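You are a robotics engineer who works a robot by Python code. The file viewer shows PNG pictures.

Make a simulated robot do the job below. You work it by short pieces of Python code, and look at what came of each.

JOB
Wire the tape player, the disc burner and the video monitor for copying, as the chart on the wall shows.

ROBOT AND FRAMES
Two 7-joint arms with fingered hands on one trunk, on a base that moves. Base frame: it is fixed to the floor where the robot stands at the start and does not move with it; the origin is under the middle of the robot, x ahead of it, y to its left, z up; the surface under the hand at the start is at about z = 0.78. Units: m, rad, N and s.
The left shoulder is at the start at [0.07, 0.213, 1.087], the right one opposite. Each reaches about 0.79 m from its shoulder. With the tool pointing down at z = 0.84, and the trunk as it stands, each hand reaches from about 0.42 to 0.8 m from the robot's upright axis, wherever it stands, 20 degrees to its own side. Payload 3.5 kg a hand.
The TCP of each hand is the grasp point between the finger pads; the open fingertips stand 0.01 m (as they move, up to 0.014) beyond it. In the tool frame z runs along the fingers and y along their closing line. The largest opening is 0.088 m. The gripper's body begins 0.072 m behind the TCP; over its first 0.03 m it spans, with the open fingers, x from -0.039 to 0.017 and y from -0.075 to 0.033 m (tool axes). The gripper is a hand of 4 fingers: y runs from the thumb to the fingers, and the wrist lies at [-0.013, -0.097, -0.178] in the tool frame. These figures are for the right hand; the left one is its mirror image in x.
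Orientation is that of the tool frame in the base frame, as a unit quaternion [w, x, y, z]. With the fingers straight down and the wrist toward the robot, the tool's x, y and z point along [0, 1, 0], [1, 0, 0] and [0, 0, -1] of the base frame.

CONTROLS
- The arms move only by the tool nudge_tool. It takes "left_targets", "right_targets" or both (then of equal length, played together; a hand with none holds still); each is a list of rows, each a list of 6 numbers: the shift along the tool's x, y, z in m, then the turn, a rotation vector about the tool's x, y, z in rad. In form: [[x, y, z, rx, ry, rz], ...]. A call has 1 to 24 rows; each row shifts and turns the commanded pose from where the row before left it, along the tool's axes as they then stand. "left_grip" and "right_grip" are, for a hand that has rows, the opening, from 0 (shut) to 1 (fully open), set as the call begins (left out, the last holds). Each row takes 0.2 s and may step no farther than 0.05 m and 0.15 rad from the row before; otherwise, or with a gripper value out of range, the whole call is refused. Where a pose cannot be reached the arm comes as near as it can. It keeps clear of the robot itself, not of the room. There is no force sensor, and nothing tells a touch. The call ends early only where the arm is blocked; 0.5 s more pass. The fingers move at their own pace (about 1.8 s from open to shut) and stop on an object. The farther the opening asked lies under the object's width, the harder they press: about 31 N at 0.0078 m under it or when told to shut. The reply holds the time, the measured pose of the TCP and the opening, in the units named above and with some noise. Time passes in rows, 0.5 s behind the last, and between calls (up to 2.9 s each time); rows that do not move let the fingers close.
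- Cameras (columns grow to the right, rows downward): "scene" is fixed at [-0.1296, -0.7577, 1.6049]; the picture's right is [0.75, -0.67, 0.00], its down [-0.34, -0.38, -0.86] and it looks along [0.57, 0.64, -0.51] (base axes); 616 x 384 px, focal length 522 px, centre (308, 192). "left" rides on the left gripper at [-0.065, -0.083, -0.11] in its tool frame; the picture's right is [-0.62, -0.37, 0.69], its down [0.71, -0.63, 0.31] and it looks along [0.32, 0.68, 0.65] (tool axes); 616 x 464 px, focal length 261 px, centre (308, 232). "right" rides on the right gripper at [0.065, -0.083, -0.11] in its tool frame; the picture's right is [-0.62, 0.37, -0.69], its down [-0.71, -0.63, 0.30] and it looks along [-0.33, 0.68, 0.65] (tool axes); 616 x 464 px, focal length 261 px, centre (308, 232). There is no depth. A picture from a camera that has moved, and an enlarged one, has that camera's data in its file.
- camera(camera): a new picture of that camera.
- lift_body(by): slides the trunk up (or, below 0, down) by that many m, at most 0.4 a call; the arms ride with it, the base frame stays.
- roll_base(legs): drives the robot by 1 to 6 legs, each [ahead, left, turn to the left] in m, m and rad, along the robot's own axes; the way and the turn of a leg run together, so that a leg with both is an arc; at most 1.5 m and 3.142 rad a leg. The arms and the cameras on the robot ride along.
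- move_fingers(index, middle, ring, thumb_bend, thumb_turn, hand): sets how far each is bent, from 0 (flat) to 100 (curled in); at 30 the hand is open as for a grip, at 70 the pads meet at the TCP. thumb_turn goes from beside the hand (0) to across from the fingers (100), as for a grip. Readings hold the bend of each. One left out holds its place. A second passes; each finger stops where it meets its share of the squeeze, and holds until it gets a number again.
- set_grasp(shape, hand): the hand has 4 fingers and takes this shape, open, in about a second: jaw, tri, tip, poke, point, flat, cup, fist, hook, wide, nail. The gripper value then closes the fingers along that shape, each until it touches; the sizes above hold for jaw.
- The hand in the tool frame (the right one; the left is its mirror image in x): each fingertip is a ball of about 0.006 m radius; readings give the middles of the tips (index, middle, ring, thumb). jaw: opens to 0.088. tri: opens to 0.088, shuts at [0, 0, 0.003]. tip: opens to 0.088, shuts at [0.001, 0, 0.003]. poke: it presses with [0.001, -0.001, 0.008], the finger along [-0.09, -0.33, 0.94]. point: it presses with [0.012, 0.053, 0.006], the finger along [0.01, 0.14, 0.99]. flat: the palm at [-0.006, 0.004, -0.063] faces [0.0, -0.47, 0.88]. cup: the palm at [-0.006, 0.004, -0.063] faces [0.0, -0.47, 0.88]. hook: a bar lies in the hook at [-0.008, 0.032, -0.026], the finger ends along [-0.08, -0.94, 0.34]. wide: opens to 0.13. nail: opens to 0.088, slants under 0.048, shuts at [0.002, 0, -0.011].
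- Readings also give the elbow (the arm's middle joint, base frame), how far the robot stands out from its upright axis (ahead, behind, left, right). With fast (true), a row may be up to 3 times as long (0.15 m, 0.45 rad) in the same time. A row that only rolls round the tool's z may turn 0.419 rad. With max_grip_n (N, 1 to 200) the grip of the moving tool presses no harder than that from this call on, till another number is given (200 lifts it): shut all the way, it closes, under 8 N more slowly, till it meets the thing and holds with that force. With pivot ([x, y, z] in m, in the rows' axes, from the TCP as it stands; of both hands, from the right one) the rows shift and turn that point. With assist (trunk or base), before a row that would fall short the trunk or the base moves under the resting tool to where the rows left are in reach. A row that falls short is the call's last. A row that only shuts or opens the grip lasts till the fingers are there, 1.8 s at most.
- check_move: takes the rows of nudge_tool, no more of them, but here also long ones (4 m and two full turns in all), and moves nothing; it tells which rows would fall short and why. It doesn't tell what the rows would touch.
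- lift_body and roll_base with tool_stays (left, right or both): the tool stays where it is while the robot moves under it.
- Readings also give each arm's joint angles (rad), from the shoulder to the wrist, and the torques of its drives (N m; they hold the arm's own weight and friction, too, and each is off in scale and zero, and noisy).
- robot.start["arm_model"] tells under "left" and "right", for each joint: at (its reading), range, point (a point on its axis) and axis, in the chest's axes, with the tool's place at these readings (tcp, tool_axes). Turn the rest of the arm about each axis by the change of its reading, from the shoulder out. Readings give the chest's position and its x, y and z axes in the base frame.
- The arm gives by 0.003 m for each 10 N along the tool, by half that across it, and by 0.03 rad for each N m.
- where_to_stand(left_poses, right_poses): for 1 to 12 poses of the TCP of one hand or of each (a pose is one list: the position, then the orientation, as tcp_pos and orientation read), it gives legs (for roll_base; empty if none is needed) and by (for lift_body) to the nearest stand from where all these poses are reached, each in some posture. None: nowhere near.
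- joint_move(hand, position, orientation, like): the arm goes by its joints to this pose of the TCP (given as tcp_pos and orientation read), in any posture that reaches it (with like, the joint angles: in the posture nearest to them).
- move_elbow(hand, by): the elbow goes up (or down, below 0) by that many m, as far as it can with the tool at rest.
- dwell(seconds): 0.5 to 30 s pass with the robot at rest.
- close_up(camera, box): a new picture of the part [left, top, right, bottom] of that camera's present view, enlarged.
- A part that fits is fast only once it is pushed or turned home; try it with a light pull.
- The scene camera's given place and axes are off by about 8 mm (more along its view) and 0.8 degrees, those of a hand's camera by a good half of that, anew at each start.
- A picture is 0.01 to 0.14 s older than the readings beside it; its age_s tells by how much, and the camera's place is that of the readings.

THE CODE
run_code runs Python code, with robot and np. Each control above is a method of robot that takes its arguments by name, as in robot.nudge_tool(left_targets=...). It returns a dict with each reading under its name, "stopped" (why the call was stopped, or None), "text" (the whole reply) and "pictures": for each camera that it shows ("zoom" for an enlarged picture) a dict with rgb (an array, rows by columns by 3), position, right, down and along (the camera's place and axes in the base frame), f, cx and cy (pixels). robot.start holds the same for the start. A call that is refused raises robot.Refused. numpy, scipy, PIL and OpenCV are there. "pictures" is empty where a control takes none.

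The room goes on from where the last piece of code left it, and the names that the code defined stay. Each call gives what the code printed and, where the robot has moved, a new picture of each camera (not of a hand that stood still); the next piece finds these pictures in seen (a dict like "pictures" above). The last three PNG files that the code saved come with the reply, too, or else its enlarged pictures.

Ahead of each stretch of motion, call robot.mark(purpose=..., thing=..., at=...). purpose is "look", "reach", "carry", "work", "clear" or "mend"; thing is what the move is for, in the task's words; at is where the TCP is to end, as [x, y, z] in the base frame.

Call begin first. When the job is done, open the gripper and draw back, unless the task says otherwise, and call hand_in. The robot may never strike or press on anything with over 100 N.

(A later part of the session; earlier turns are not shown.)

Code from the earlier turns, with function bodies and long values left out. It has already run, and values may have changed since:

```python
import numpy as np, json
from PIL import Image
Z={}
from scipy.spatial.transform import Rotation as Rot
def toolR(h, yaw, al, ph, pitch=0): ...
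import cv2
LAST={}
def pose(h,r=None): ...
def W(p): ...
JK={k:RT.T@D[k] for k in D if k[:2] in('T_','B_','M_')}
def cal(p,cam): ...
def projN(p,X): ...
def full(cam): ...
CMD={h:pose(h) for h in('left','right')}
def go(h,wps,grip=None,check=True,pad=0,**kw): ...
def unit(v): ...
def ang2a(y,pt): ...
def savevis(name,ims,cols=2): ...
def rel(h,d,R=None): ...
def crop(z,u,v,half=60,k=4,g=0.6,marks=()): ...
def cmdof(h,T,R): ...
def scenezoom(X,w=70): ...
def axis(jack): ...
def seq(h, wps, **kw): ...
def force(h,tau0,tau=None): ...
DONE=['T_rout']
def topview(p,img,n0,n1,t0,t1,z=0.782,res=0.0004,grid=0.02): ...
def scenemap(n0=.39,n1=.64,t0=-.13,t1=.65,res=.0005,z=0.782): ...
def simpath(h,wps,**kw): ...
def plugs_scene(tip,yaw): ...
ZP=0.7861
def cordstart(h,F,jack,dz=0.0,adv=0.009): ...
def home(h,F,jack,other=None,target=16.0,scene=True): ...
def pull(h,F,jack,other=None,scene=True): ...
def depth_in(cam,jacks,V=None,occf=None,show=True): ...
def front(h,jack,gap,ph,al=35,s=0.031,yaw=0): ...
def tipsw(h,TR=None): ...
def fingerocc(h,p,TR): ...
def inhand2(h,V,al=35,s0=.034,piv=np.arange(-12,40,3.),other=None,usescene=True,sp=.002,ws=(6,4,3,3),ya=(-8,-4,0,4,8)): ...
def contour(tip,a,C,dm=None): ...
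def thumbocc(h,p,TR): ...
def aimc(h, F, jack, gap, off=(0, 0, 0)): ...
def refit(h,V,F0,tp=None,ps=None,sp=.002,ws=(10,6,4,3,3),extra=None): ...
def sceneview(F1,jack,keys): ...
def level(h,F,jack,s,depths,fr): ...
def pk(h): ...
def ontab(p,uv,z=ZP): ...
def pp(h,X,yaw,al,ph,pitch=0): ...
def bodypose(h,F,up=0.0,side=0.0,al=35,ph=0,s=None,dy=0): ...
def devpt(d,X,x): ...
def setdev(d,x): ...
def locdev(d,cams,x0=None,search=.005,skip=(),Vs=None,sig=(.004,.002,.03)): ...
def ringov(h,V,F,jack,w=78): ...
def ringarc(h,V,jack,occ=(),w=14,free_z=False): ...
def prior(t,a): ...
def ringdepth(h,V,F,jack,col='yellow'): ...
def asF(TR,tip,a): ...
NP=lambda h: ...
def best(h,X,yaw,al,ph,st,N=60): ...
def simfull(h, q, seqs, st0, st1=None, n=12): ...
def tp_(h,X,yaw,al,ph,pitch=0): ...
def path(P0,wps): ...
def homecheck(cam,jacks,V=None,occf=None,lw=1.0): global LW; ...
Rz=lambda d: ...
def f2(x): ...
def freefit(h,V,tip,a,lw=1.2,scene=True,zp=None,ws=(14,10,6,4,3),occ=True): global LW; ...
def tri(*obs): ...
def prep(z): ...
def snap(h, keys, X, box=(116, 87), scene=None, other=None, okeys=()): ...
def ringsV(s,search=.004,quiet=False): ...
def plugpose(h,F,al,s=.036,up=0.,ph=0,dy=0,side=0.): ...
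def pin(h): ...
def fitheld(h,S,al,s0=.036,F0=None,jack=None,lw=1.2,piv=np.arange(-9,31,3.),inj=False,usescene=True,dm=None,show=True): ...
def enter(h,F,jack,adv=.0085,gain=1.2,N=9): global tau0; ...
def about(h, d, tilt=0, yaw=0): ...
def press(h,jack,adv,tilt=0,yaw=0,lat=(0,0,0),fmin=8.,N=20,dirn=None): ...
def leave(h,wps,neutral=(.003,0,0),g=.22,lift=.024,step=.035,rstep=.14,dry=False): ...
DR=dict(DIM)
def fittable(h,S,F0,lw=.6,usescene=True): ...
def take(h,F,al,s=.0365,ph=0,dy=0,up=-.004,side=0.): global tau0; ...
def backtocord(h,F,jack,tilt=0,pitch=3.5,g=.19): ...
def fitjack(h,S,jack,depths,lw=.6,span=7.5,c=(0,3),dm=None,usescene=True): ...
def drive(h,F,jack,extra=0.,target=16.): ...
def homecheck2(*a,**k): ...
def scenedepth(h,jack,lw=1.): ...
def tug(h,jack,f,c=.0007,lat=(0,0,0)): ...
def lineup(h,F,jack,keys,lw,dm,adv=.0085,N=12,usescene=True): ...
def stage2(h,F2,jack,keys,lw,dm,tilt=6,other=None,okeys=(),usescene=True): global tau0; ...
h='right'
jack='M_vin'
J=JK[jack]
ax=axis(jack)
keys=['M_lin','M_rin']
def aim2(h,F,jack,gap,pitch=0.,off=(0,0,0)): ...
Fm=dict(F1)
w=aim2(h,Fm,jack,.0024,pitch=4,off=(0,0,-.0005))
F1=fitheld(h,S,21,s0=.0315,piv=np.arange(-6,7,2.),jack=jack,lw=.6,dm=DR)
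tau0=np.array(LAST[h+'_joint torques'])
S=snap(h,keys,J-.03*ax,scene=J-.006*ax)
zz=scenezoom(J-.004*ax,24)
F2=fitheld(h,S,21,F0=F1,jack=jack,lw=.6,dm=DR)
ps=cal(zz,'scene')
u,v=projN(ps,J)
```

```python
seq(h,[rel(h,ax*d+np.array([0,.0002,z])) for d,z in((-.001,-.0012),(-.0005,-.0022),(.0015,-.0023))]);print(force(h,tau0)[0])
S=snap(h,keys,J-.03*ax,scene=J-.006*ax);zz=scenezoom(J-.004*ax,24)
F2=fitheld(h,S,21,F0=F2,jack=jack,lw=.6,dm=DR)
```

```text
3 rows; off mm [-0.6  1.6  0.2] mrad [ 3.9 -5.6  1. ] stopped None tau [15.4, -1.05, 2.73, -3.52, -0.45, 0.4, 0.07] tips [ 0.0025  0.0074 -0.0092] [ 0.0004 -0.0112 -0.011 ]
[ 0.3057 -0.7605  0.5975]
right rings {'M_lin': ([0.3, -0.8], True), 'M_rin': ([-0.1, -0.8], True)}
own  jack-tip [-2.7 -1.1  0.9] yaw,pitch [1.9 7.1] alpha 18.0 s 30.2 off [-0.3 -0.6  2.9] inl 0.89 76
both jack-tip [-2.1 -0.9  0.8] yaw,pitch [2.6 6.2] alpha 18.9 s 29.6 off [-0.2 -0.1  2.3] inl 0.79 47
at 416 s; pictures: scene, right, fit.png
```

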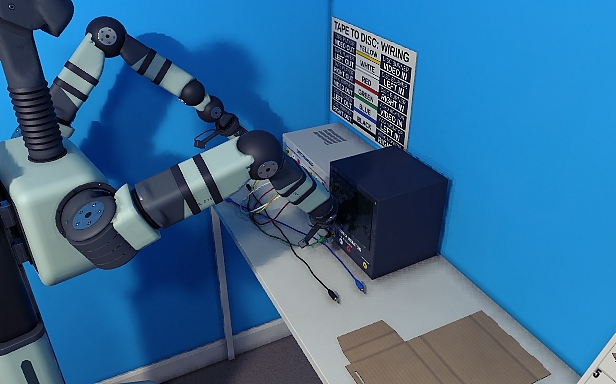

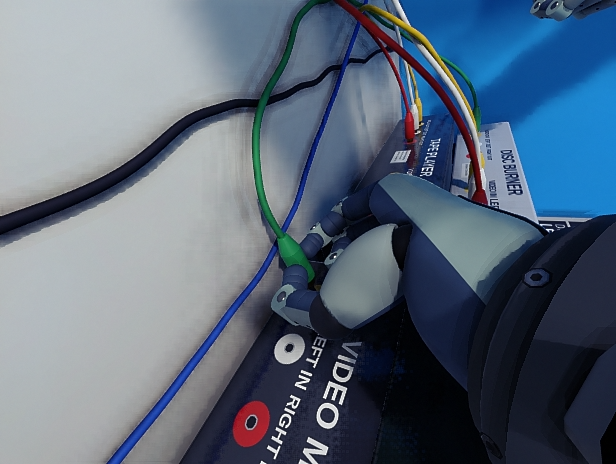

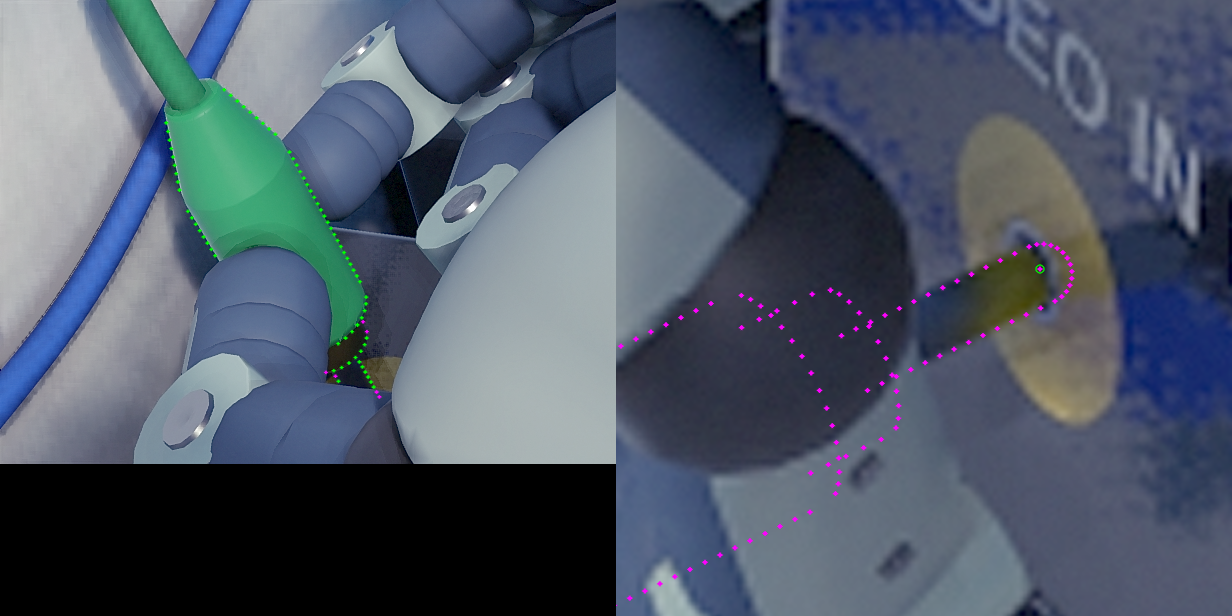

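```python
robot.mark(purpose='work',thing="green cable's right plug into the monitor's VIDEO IN",at=[float(x) for x in W(CMD[h][0]+[.005,0,.003])])
seq(h,[rel(h,ax*d+np.array([0,.001,.0028])*k) for d,k in((.0006,.5),(.002,.9),(.004,1),(.0055,1))],max_grip_n=12);print(force(h,tau0)[0],LAST[h+'_finger_gap'])
S=snap(h,keys,J-.03*ax,scene=J-.006*ax)
F2=fitheld(h,S,22,s0=.029,piv=np.arange(-6,7,2.),jack=jack,lw=.6,dm=DR,inj=True)
```

```text
4 rows; off mm [-2.5  1.5 -0.4] mrad [ 1.4 -2.1  0.4] stopped None tau [16.02, -0.84, 3.13, -4.98, -0.49, 1.11, -0.02] tips [ 0.0038  0.0083 -0.0107] [ 0.0033 -0.0119 -0.0108]
[ 4.2303  0.5107 -0.0695] 0.0079
right rings {'M_lin': ([1.0, -1.6], True), 'M_rin': ([0.6, -1.6], True)}
own  jack-tip [-5.1 -1.3  0.8] yaw,pitch [-0.9  2.7] alpha 22.3 s 30.7 off [-0.1 -1.   2.3] inl 0.9 72
both jack-tip [-4.7 -1.1  0.7] yaw,pitch [-0.4  2. ] alpha 22.9 s 30.3 off [-0.  -0.6  2. ] inl 0.67 48
at 417 s; pictures: scene, right, fit.png
```

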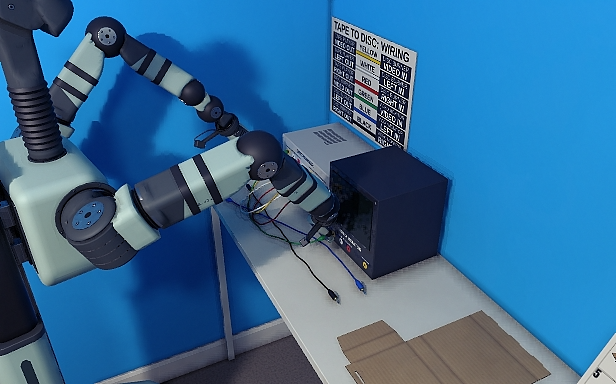

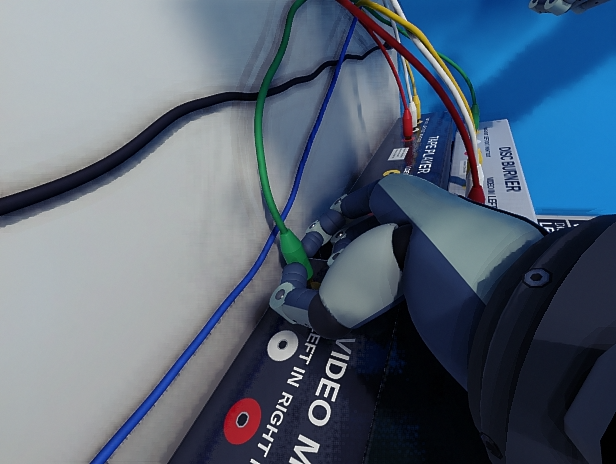

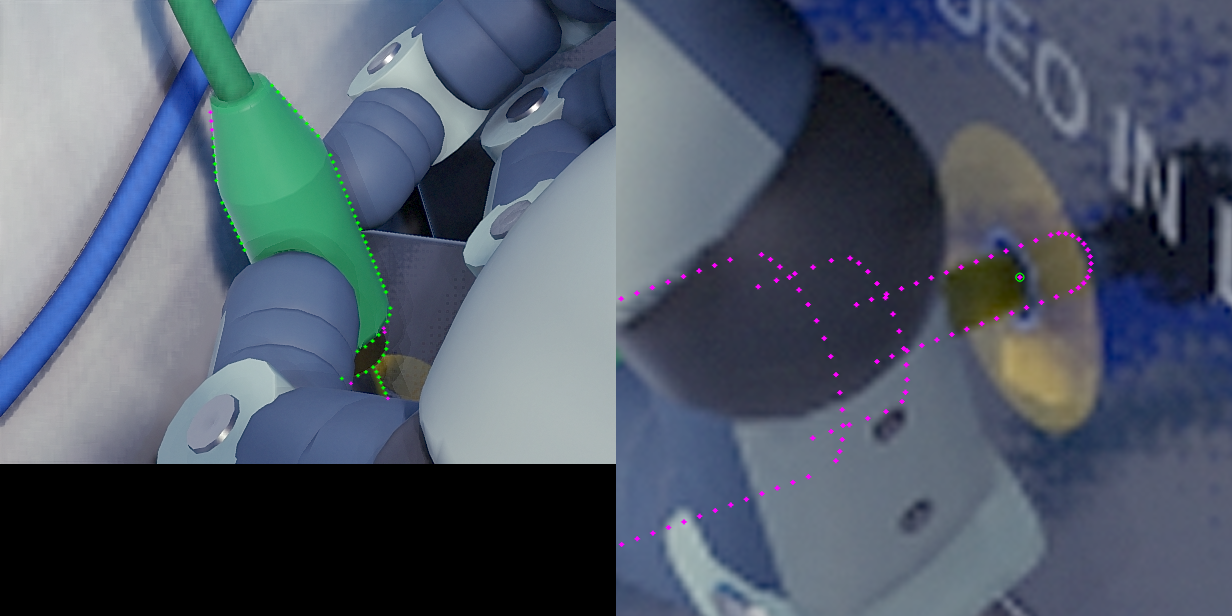

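```python
F2['depth']=.0042
F4=stage2(h,F2,jack,keys,.6,DR,tilt=9)
```

```text
back [-28.1  -2.1  -4.2]
5 rows; off mm [-0.9  1.2  1.1] mrad [-1.6 -5.8 -4.8] stopped None tau [14.25, -1.94, 3.07, -2.89, -0.61, 0.18, 0.13] tips [ 0.0022  0.0134 -0.0116] [ 0.0014 -0.0147 -0.0111]
right rings {'M_lin': ([-0.1, -0.4], True), 'M_rin': ([-0.3, -0.4], True)}
depth mm 3.6 yaw,pitch [-1.   3.5] pinch s 55.1 off axis [-0.  -1.4  0.9] true-cmd [0.3 1.2 0.2] inl 0.85 95
5 rows; off mm [-1.4  1.6 -0.1] mrad [-4.6 -6.2 -1.6] stopped None tau [14.1, -1.31, 2.98, -3.09, -0.68, 0.37, 0.08] tips [ 0.0031  0.0046 -0.01  ] [ 0.0024 -0.0075 -0.0112]
lat [ 0.     -0.0011  0.0035]
4 rows; off mm [-4.2  1.  -0.8] mrad [-2.1 -1.2  1.4] stopped None tau [15.62, -1.39, 3.25, -6.16, -0.44, 1.58, -0.08] tips [ 0.004   0.0044 -0.0095] [ 0.0024 -0.0075 -0.0112]
force [ 8.8881  1.828  -2.205 ]
right rings {'M_lin': ([1.7, -0.7], True), 'M_rin': ([1.3, -0.7], True)}
depth mm 7.6 yaw,pitch [-1.1  2.4] pinch s 54.7 off axis [-0.  -0.3  0.6] true-cmd [-2.8  1.8 -0.8] inl 0.93 80
at 421 s; pictures: scene, right, fit.png
```

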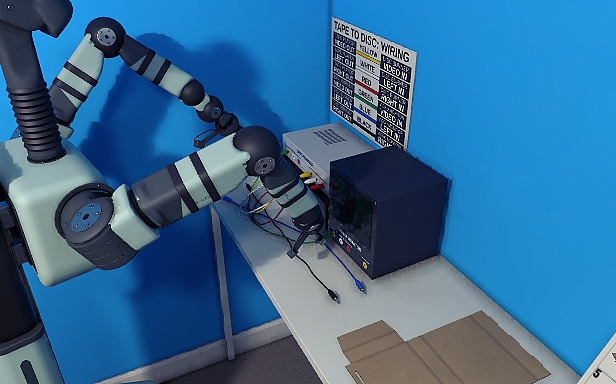

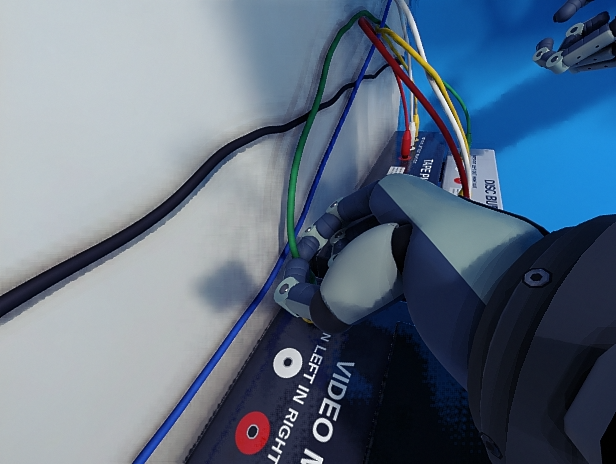

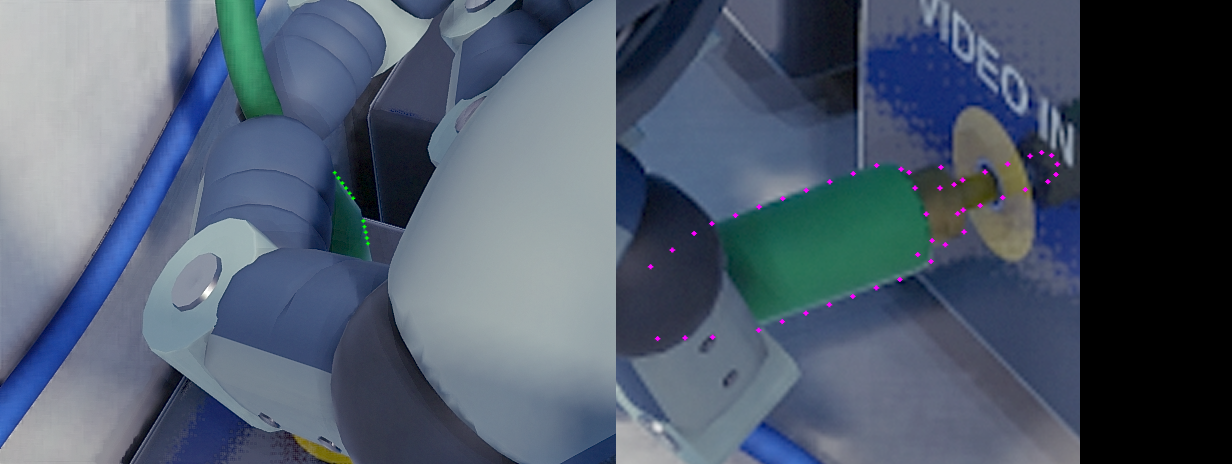

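```python
def finish(h,F4,jack,extra=.001,target=17,lw=1.):
    f=drive(h,F4,jack,extra=extra,target=target);J=JK[jack];ax=axis(jack)
    occ=lambda TR:(lambda p:fingerocc(h,p,TR)+thumbocc(h,p,TR)*(h=='right'))
    d,ims=homecheck2('scene',[jack],occf=occ(pose(h)),lw=lw,rng=2.5);z0=scenezoom(J-.012*ax,40);ok=False
    if 12.7<d[jack]<14:
        tug(h,jack,f-1.5,lat=(0,.0005,0));d,ims2=homecheck2('scene',[jack],occf=occ(pose(h)),lw=lw,rng=2.5);ims+=ims2;ok=12.8<d[jack]<14
    savevis('depth',ims+[z0['rgb']],3);return f,ok
f,ok=finish(h,F4,jack);print(ok)
```

```text
lat [ 0.     -0.0008  0.0018] adv 0.0119
5 rows; off mm [-8.7  1.8 -1.3] mrad [-7.4  3.8  1.8] stopped None tau [18.46, -0.44, 3.11, -9.7, -0.39, 3.01, -0.28] tips [ 0.0031  0.0032 -0.0113] [ 0.0016 -0.0086 -0.0116]
force [15.6777  1.51    0.0033]
scene depths {'M_vin': 13.3}
3 rows; off mm [2.  0.7 0. ] mrad [-2.2 -5.8 -2.9] stopped None tau [14.04, -1.32, 2.7, -1.14, -0.71, -0.27, 0.14] tips [ 0.004   0.0039 -0.0095] [ 0.0022 -0.0086 -0.0112]
pull [-4.4553 -1.97    2.7866]
scene depths {'M_vin': 13.4}
True
at 424 s; pictures: scene, depth.png
```

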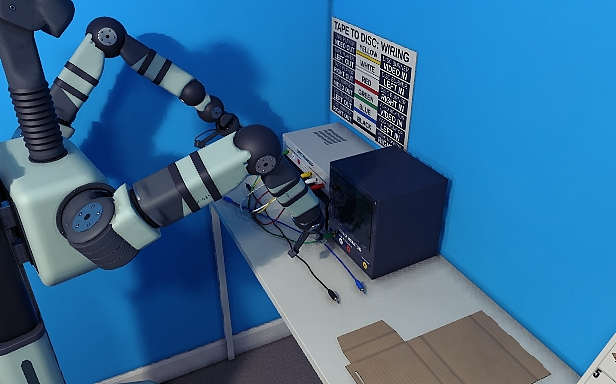

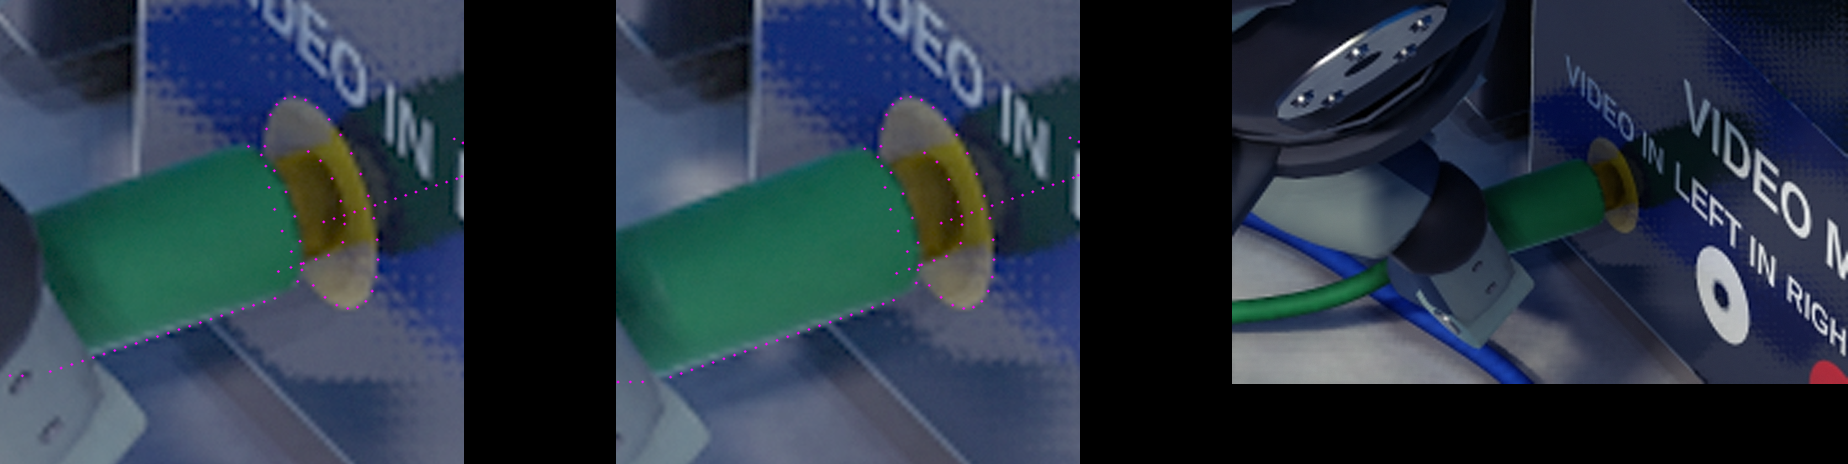

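```python
DONE.append('M_vin')
zc=Z['c'];pc=cal(zc,'scene');Rg=toolR('right',-92.6,35,-1);Tg=0.5*(np.array([0.472,0.1374,0.7872])+[0.4421,0.1388,0.7883])-Rg@np.array([.0018,-.0005,-.0108])
def onx(uv,x):
    d=pc['along']+(uv[0]-pc['cx'])/pc['f']*pc['right']+(uv[1]-pc['cy'])/pc['f']*pc['down'];o=Rg.T@(pc['position']-Tg);dl=Rg.T@d;return np.round((o+dl*(x-o[0])/dl[0])*1000,1)
print('tip idx',onx((390,156),.0018),'thumb',onx((222,196),.0018))
print('idx DIP',onx((470,104),-.004),'ring PIP',onx((452,36),-.027),'ring DIP',onx((307,57),-.027),'thumb IP',onx((122,203),-.005))
I=Image.fromarray((255*(zc['rgb']/255.)**.7).astype('u1')).resize((1232,768),Image.BICUBIC);I.save('g.png')
LW=.6;FB=plugs_scene((.592,-.011,ZP),-96);LW=1.2;FK=plugs_scene((.521,-.011,ZP),-90)
locdev('M',['scene'],search=.003,sig=(.002,.002,.02));print({k:np.round(v,4).tolist() for k,v in JK.items() if k[0]=='M'})
Image.fromarray(scenemap(t1=.25,t0=-.1,z=.783,res=.0004,n1=.66)).save('map.png')
```

```text
tip idx [  1.8  14.3 -10.5] thumb [  1.8 -13.9 -12.1]
idx DIP [ -4.   27.6 -15.5] ring PIP [-27.   20.9 -29.2] ring DIP [-27.   -2.6 -32.5] thumb IP [ -5.  -31.5 -16.4]
scene plug [ 0.5903 -0.0106  0.7861] -95.6 0.84
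scene plug [ 0.5205 -0.0107  0.7861] -90.1 0.68
M shift mm [0. 0.] deg 0.0 []
{'M_vin': [0.6224, 0.2027, 0.8081], 'M_lin': [0.6239, 0.1669, 0.8081], 'M_rin': [0.6253, 0.131, 0.8081], 'M_vout': [0.6283, 0.056, 0.8081]}
at 424 s; pictures: g.png, map.png
```

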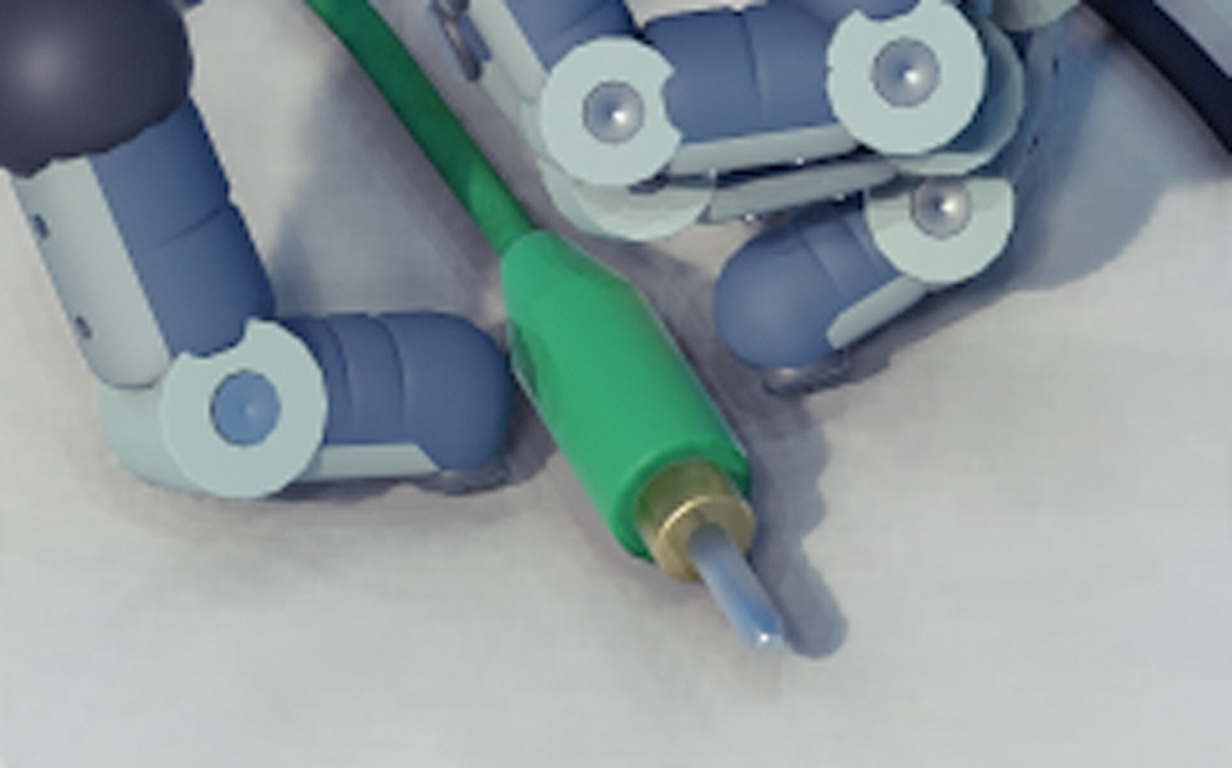

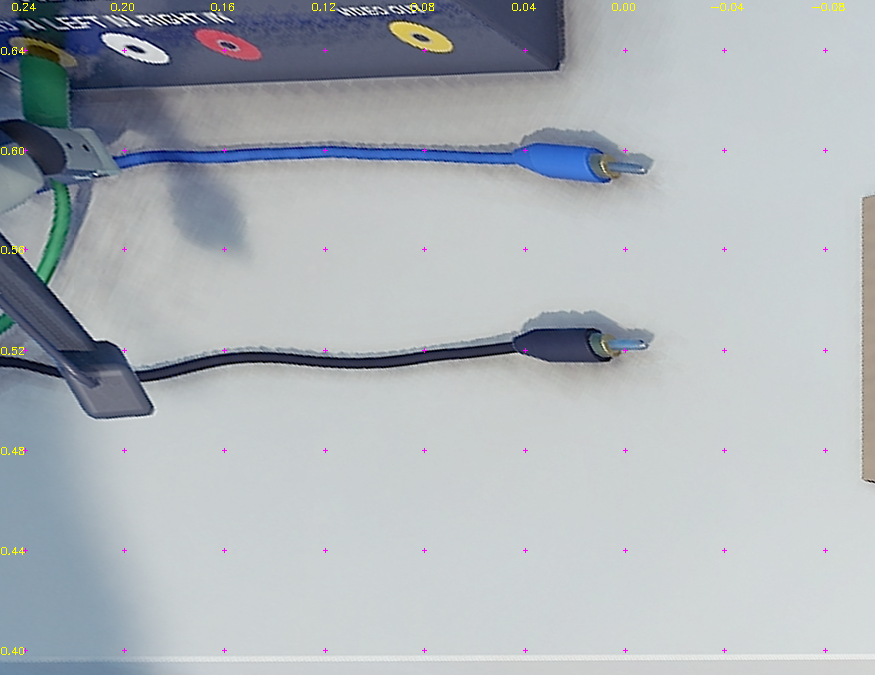

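```python
import inspect, types
fns=[k for k,v in globals().items() if isinstance(v,types.FunctionType) and v.__module__ in ('__main__',None,'builtins') or (isinstance(v,types.FunctionType) and v.__globals__ is globals())]
print(fns)
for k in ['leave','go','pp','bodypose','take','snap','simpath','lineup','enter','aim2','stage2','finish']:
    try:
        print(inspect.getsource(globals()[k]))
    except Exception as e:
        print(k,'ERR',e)
```

```text
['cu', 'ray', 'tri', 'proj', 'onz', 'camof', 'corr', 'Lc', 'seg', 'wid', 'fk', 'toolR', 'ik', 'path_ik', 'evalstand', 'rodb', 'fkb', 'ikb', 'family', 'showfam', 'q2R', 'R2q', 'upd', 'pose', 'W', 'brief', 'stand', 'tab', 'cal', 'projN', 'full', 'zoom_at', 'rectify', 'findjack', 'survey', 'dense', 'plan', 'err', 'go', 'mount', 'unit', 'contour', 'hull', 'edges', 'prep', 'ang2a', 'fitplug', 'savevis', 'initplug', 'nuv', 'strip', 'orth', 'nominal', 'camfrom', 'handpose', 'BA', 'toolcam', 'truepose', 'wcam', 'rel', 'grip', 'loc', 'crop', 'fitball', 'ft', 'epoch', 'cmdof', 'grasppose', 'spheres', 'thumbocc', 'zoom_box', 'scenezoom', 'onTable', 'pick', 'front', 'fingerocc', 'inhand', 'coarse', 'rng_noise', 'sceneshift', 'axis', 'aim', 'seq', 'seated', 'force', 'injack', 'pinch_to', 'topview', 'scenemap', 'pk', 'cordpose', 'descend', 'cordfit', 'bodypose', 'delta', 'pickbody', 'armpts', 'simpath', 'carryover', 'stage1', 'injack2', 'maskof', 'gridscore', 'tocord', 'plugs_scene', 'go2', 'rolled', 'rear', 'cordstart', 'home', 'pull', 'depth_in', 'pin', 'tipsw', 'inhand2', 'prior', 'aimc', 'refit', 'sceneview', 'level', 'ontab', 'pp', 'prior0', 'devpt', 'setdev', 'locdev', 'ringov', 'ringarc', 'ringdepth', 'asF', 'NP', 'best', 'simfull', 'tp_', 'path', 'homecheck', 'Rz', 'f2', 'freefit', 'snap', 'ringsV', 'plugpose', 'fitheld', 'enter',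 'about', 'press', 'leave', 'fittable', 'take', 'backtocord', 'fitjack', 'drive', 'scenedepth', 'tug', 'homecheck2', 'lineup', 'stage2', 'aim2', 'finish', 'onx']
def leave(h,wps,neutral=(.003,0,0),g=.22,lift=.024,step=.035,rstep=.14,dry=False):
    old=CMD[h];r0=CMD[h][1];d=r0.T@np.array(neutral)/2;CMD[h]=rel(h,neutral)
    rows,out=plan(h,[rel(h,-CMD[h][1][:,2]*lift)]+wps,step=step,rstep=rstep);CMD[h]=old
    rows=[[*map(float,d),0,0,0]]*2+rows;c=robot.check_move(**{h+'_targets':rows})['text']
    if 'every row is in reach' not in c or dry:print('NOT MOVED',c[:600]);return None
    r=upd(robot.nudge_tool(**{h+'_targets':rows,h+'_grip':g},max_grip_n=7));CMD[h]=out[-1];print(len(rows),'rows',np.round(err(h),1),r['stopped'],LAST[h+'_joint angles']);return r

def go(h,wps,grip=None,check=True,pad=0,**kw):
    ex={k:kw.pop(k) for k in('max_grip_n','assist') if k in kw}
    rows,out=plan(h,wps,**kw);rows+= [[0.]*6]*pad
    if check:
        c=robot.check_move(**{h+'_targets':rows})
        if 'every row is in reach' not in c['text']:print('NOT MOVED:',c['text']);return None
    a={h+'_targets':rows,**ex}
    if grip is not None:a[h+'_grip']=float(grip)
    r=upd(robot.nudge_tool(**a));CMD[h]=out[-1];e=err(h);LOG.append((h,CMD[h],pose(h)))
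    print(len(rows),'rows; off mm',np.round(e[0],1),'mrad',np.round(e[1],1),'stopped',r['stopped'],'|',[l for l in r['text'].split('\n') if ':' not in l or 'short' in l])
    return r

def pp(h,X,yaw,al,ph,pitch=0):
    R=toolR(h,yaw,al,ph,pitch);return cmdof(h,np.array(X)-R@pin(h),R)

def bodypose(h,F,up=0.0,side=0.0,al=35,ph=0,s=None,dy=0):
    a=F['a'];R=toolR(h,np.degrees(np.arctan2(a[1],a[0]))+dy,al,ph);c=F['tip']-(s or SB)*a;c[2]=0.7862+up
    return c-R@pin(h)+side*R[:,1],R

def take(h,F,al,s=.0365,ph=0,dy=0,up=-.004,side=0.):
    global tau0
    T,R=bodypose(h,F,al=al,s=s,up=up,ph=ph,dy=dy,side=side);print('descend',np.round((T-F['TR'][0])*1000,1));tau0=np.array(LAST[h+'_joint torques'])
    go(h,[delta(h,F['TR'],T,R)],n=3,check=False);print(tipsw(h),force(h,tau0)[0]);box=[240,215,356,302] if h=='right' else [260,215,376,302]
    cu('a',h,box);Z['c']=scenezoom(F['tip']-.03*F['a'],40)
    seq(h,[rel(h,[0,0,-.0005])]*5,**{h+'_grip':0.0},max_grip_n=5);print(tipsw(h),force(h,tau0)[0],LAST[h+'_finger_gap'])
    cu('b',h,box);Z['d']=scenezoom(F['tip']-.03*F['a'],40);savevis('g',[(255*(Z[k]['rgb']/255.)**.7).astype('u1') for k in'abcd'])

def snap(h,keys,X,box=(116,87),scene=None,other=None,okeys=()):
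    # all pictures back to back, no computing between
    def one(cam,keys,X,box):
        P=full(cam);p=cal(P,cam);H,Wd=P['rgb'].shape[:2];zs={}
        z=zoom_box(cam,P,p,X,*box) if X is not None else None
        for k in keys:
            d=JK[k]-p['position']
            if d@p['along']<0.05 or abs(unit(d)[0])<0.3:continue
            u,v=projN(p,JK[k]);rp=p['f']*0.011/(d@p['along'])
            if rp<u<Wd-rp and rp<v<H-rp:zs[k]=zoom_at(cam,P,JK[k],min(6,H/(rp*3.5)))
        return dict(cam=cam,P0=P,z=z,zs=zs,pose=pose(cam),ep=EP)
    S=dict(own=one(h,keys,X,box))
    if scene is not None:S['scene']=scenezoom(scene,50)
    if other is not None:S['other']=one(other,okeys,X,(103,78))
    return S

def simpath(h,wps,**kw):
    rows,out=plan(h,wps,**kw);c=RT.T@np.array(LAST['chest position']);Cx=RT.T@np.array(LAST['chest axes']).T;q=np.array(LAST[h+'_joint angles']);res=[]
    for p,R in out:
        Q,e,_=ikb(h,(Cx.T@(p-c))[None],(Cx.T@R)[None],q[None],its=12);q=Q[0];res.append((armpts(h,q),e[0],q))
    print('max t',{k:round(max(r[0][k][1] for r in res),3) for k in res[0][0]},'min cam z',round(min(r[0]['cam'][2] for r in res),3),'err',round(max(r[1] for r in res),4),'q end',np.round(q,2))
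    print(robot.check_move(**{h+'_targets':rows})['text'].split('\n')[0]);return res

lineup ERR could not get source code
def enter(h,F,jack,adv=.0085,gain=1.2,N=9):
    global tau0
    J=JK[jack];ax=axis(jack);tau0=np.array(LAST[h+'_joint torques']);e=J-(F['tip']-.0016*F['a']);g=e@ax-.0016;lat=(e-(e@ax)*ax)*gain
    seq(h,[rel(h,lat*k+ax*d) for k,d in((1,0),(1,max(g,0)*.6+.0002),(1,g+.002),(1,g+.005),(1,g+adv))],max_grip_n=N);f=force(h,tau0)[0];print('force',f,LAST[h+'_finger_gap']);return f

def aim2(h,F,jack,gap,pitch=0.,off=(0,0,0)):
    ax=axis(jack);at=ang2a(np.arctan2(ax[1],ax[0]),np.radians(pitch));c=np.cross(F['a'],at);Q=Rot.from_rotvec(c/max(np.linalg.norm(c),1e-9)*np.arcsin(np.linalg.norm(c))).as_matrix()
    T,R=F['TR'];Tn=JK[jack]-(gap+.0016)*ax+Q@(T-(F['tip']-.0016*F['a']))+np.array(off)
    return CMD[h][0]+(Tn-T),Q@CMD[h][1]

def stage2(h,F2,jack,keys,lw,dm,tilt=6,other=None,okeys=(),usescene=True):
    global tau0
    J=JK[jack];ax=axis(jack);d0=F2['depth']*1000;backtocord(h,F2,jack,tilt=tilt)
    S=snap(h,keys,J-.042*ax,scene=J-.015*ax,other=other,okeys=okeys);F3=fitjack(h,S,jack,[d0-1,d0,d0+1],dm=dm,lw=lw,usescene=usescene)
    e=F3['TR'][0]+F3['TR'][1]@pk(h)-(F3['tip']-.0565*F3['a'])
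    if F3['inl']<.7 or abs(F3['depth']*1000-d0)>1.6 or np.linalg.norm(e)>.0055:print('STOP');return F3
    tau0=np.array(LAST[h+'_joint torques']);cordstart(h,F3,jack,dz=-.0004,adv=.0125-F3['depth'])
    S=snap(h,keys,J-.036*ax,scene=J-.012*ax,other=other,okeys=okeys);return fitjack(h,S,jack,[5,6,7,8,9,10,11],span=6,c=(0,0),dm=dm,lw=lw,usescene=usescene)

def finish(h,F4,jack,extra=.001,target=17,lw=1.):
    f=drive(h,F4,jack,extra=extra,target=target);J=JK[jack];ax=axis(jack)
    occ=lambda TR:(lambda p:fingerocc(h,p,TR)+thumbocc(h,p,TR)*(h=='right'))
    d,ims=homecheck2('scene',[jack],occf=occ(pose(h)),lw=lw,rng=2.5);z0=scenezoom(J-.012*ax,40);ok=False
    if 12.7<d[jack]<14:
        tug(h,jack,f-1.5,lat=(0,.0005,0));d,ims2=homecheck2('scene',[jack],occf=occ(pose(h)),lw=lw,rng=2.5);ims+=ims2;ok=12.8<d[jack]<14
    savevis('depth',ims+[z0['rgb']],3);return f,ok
at 424 s; pictures: none, as the robot has not moved
```

```python
P=full('scene');Image.fromarray(cv2.resize(P['rgb'],None,fx=2,fy=2,interpolation=cv2.INTER_CUBIC)).save('sc.png')
z=scenezoom(np.array([.56,.08,.80]),150);Image.fromarray(cv2.resize((255*(z['rgb']/255.)**.7).astype('u1'),None,fx=2,fy=2,interpolation=cv2.INTER_CUBIC)).save('z1.png')
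z2=scenezoom(np.array([.52,.10,.785]),260);p=cal(z2,'scene');Image.fromarray(topview(p,z2['rgb'],.38,.68,-.08,.32,z=.784)).save('top.png')
print(FB['tip'],FB['a'],FK['tip'],FK['a'])
print(LAST['text'])
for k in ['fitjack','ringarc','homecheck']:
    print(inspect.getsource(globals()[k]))
```

```text
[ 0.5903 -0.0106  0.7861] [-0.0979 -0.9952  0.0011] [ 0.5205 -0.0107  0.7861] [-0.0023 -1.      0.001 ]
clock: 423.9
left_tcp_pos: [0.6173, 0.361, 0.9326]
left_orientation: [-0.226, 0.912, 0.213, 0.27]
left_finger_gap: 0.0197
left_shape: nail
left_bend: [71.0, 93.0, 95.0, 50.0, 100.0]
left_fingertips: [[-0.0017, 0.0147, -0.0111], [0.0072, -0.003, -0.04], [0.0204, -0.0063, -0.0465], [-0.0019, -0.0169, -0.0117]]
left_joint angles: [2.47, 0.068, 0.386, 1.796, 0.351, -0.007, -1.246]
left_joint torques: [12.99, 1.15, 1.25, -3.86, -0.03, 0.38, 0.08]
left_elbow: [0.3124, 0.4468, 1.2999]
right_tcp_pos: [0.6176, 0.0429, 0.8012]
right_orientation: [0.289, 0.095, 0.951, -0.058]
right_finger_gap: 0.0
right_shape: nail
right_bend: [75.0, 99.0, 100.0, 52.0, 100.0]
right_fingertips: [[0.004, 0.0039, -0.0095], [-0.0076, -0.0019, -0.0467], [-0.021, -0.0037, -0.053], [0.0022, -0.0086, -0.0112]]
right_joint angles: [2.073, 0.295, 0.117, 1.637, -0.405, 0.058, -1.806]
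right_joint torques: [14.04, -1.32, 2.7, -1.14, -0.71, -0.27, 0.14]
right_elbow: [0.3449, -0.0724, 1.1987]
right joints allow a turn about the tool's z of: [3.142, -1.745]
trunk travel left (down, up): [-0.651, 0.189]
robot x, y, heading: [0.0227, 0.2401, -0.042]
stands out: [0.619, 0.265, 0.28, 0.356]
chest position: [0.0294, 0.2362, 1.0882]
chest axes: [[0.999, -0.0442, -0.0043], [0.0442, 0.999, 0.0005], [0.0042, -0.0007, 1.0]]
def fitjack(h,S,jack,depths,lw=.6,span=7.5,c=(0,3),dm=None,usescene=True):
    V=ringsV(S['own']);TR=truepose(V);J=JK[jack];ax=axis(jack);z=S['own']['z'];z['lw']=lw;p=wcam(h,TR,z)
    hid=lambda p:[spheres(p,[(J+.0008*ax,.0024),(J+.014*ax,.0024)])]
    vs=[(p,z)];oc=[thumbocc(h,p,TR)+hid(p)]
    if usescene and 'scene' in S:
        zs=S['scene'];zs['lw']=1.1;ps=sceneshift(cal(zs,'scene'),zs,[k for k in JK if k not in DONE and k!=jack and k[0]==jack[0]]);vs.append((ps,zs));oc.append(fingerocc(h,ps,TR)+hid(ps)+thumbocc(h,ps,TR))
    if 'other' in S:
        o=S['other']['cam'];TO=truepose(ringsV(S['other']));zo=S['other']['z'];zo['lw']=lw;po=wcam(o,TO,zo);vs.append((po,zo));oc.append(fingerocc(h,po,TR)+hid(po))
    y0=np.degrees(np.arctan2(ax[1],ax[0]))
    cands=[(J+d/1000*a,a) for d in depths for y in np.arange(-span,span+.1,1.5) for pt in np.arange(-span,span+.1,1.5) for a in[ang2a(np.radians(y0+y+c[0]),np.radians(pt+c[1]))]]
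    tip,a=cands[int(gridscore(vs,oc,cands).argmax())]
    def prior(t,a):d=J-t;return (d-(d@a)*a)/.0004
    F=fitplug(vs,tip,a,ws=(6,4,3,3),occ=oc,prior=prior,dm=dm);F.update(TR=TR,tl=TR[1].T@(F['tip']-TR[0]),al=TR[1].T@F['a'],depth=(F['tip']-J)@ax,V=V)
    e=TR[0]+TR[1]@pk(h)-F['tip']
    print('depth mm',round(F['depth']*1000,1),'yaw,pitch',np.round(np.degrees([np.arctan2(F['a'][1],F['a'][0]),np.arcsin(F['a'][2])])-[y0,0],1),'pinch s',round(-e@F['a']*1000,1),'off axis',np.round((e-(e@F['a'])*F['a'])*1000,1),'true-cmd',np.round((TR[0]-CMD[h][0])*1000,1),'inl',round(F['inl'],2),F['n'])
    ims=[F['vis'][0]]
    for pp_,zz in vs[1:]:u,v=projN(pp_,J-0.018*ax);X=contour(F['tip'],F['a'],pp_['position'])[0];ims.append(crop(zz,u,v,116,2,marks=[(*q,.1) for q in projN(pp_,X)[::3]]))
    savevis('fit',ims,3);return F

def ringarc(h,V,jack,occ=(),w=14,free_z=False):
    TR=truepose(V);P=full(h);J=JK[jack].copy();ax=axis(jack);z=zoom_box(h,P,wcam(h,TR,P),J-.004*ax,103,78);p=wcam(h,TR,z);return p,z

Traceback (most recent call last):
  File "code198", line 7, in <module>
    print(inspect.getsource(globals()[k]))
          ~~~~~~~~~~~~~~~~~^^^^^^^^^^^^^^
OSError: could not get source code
at 424 s; pictures: sc.png, z1.png, top.png
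```

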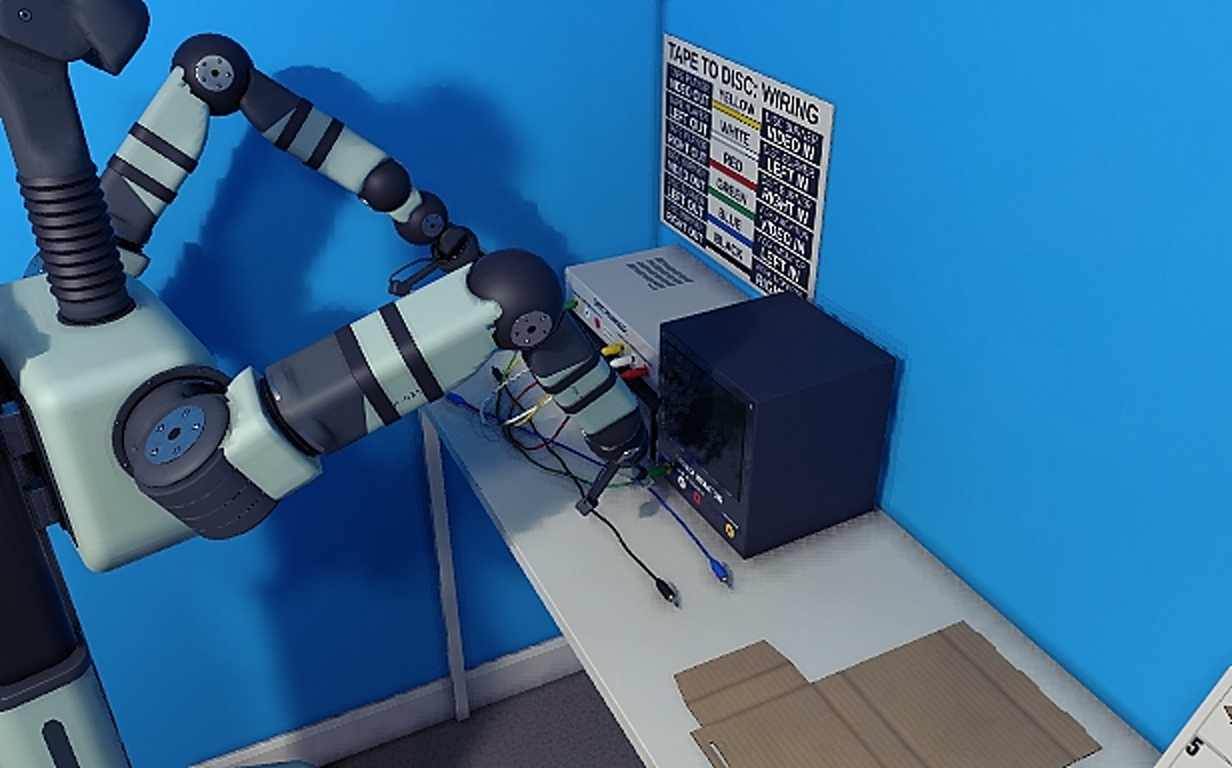

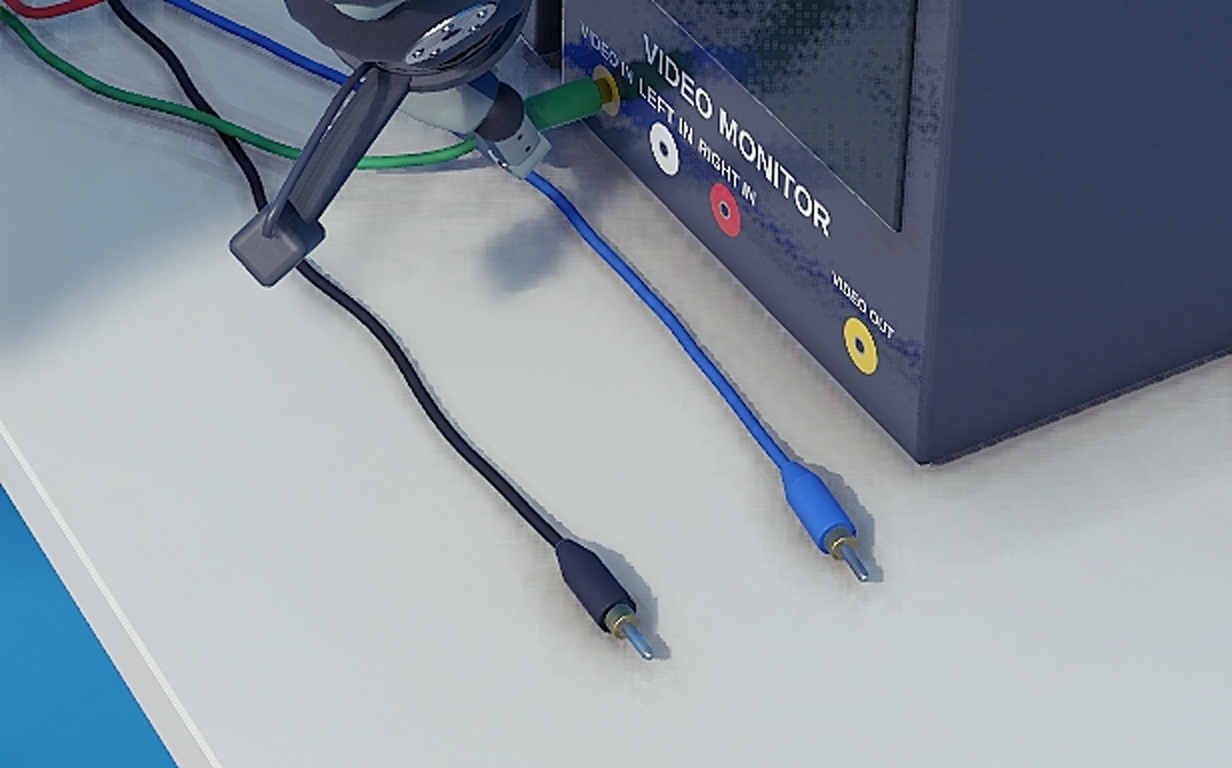

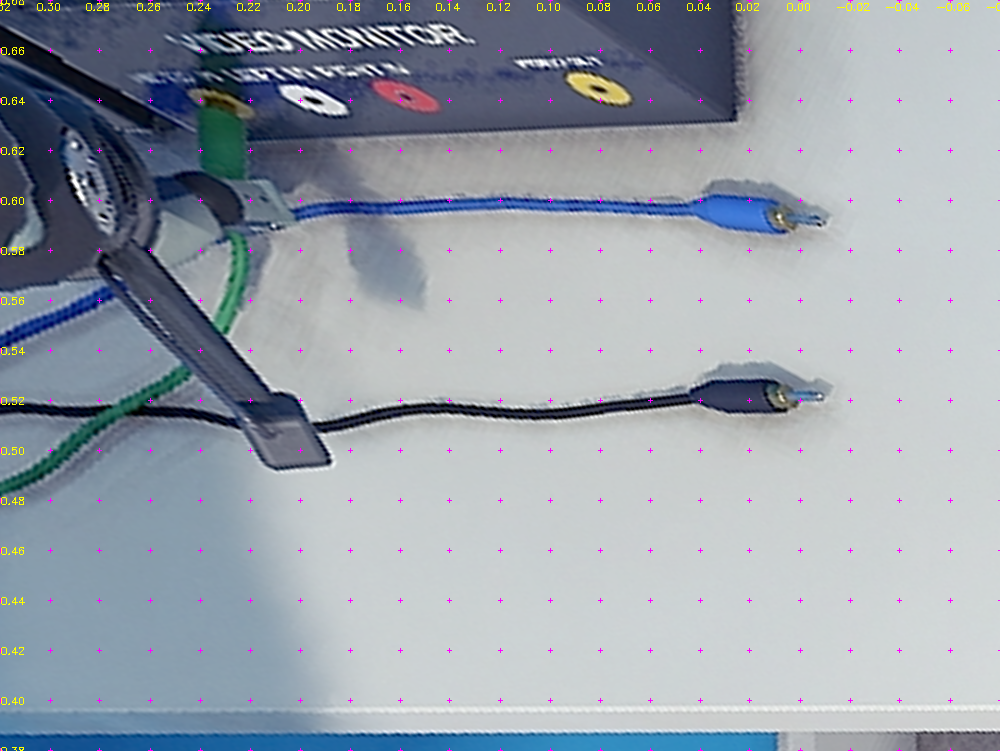

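```python
h='right'
T,R=bodypose(h,FB,up=.014,al=36,s=.0365,ph=-1,dy=33)
wps=[pp(h,[.566,.125,.835],-28,35,0),cmdof(h,T,R)]
res=simpath(h,[rel(h,-CMD[h][1][:,2]*.018)]+wps)
robot.mark(purpose='reach',thing='blue cable, plug by the monitor',at=W(T))
r=leave(h,wps,neutral=(.003,0,0),g=.28,lift=.018)
if r is not None:
    X=FB['tip']-.03*FB['a'];S=snap(h,['M_vout','M_rin','M_lin'],X,scene=X);F=fittable(h,S,FB,lw=.6)
    z=scenezoom(X+[0,0,.03],90);Image.fromarray(cv2.resize((255*(z['rgb']/255.)**.7).astype('u1'),None,fx=2,fy=2,interpolation=cv2.INTER_CUBIC)).save('z1.png')
    print(LAST['right_fingertips'],LAST['right_finger_gap'])
```

```text
max t {'elb': np.float64(0.016), 'j5': np.float64(0.07), 'wr': np.float64(0.11), 'j7': np.float64(0.141), 'cam': np.float64(0.122), 'tcp': np.float64(0.201)} min cam z 0.841 err 0.0 q end [ 2.09  0.36  0.17  1.77  0.4   0.58 -0.79]
every row is in reach
12 rows [[ -5.1   2.9   1.4]
 [ -2.9 -10.8   9.3]] None [2.103, 0.363, 0.178, 1.792, 0.407, 0.604, -0.798]
right rings {'M_rin': ([-0.6, -1.7], True)}
plug [ 0.5902 -0.0113  0.7862] yaw -95.3 inl 0.88 true-cmd [-4.9  3.2  1.5]
[[0.0015, 0.017, -0.011], [-0.007, -0.0033, -0.04], [-0.0209, -0.0064, -0.0457], [0.0022, -0.0196, -0.0108]] 0.0244
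at 427 s; pictures: scene, right, fit.png, z1.png
```

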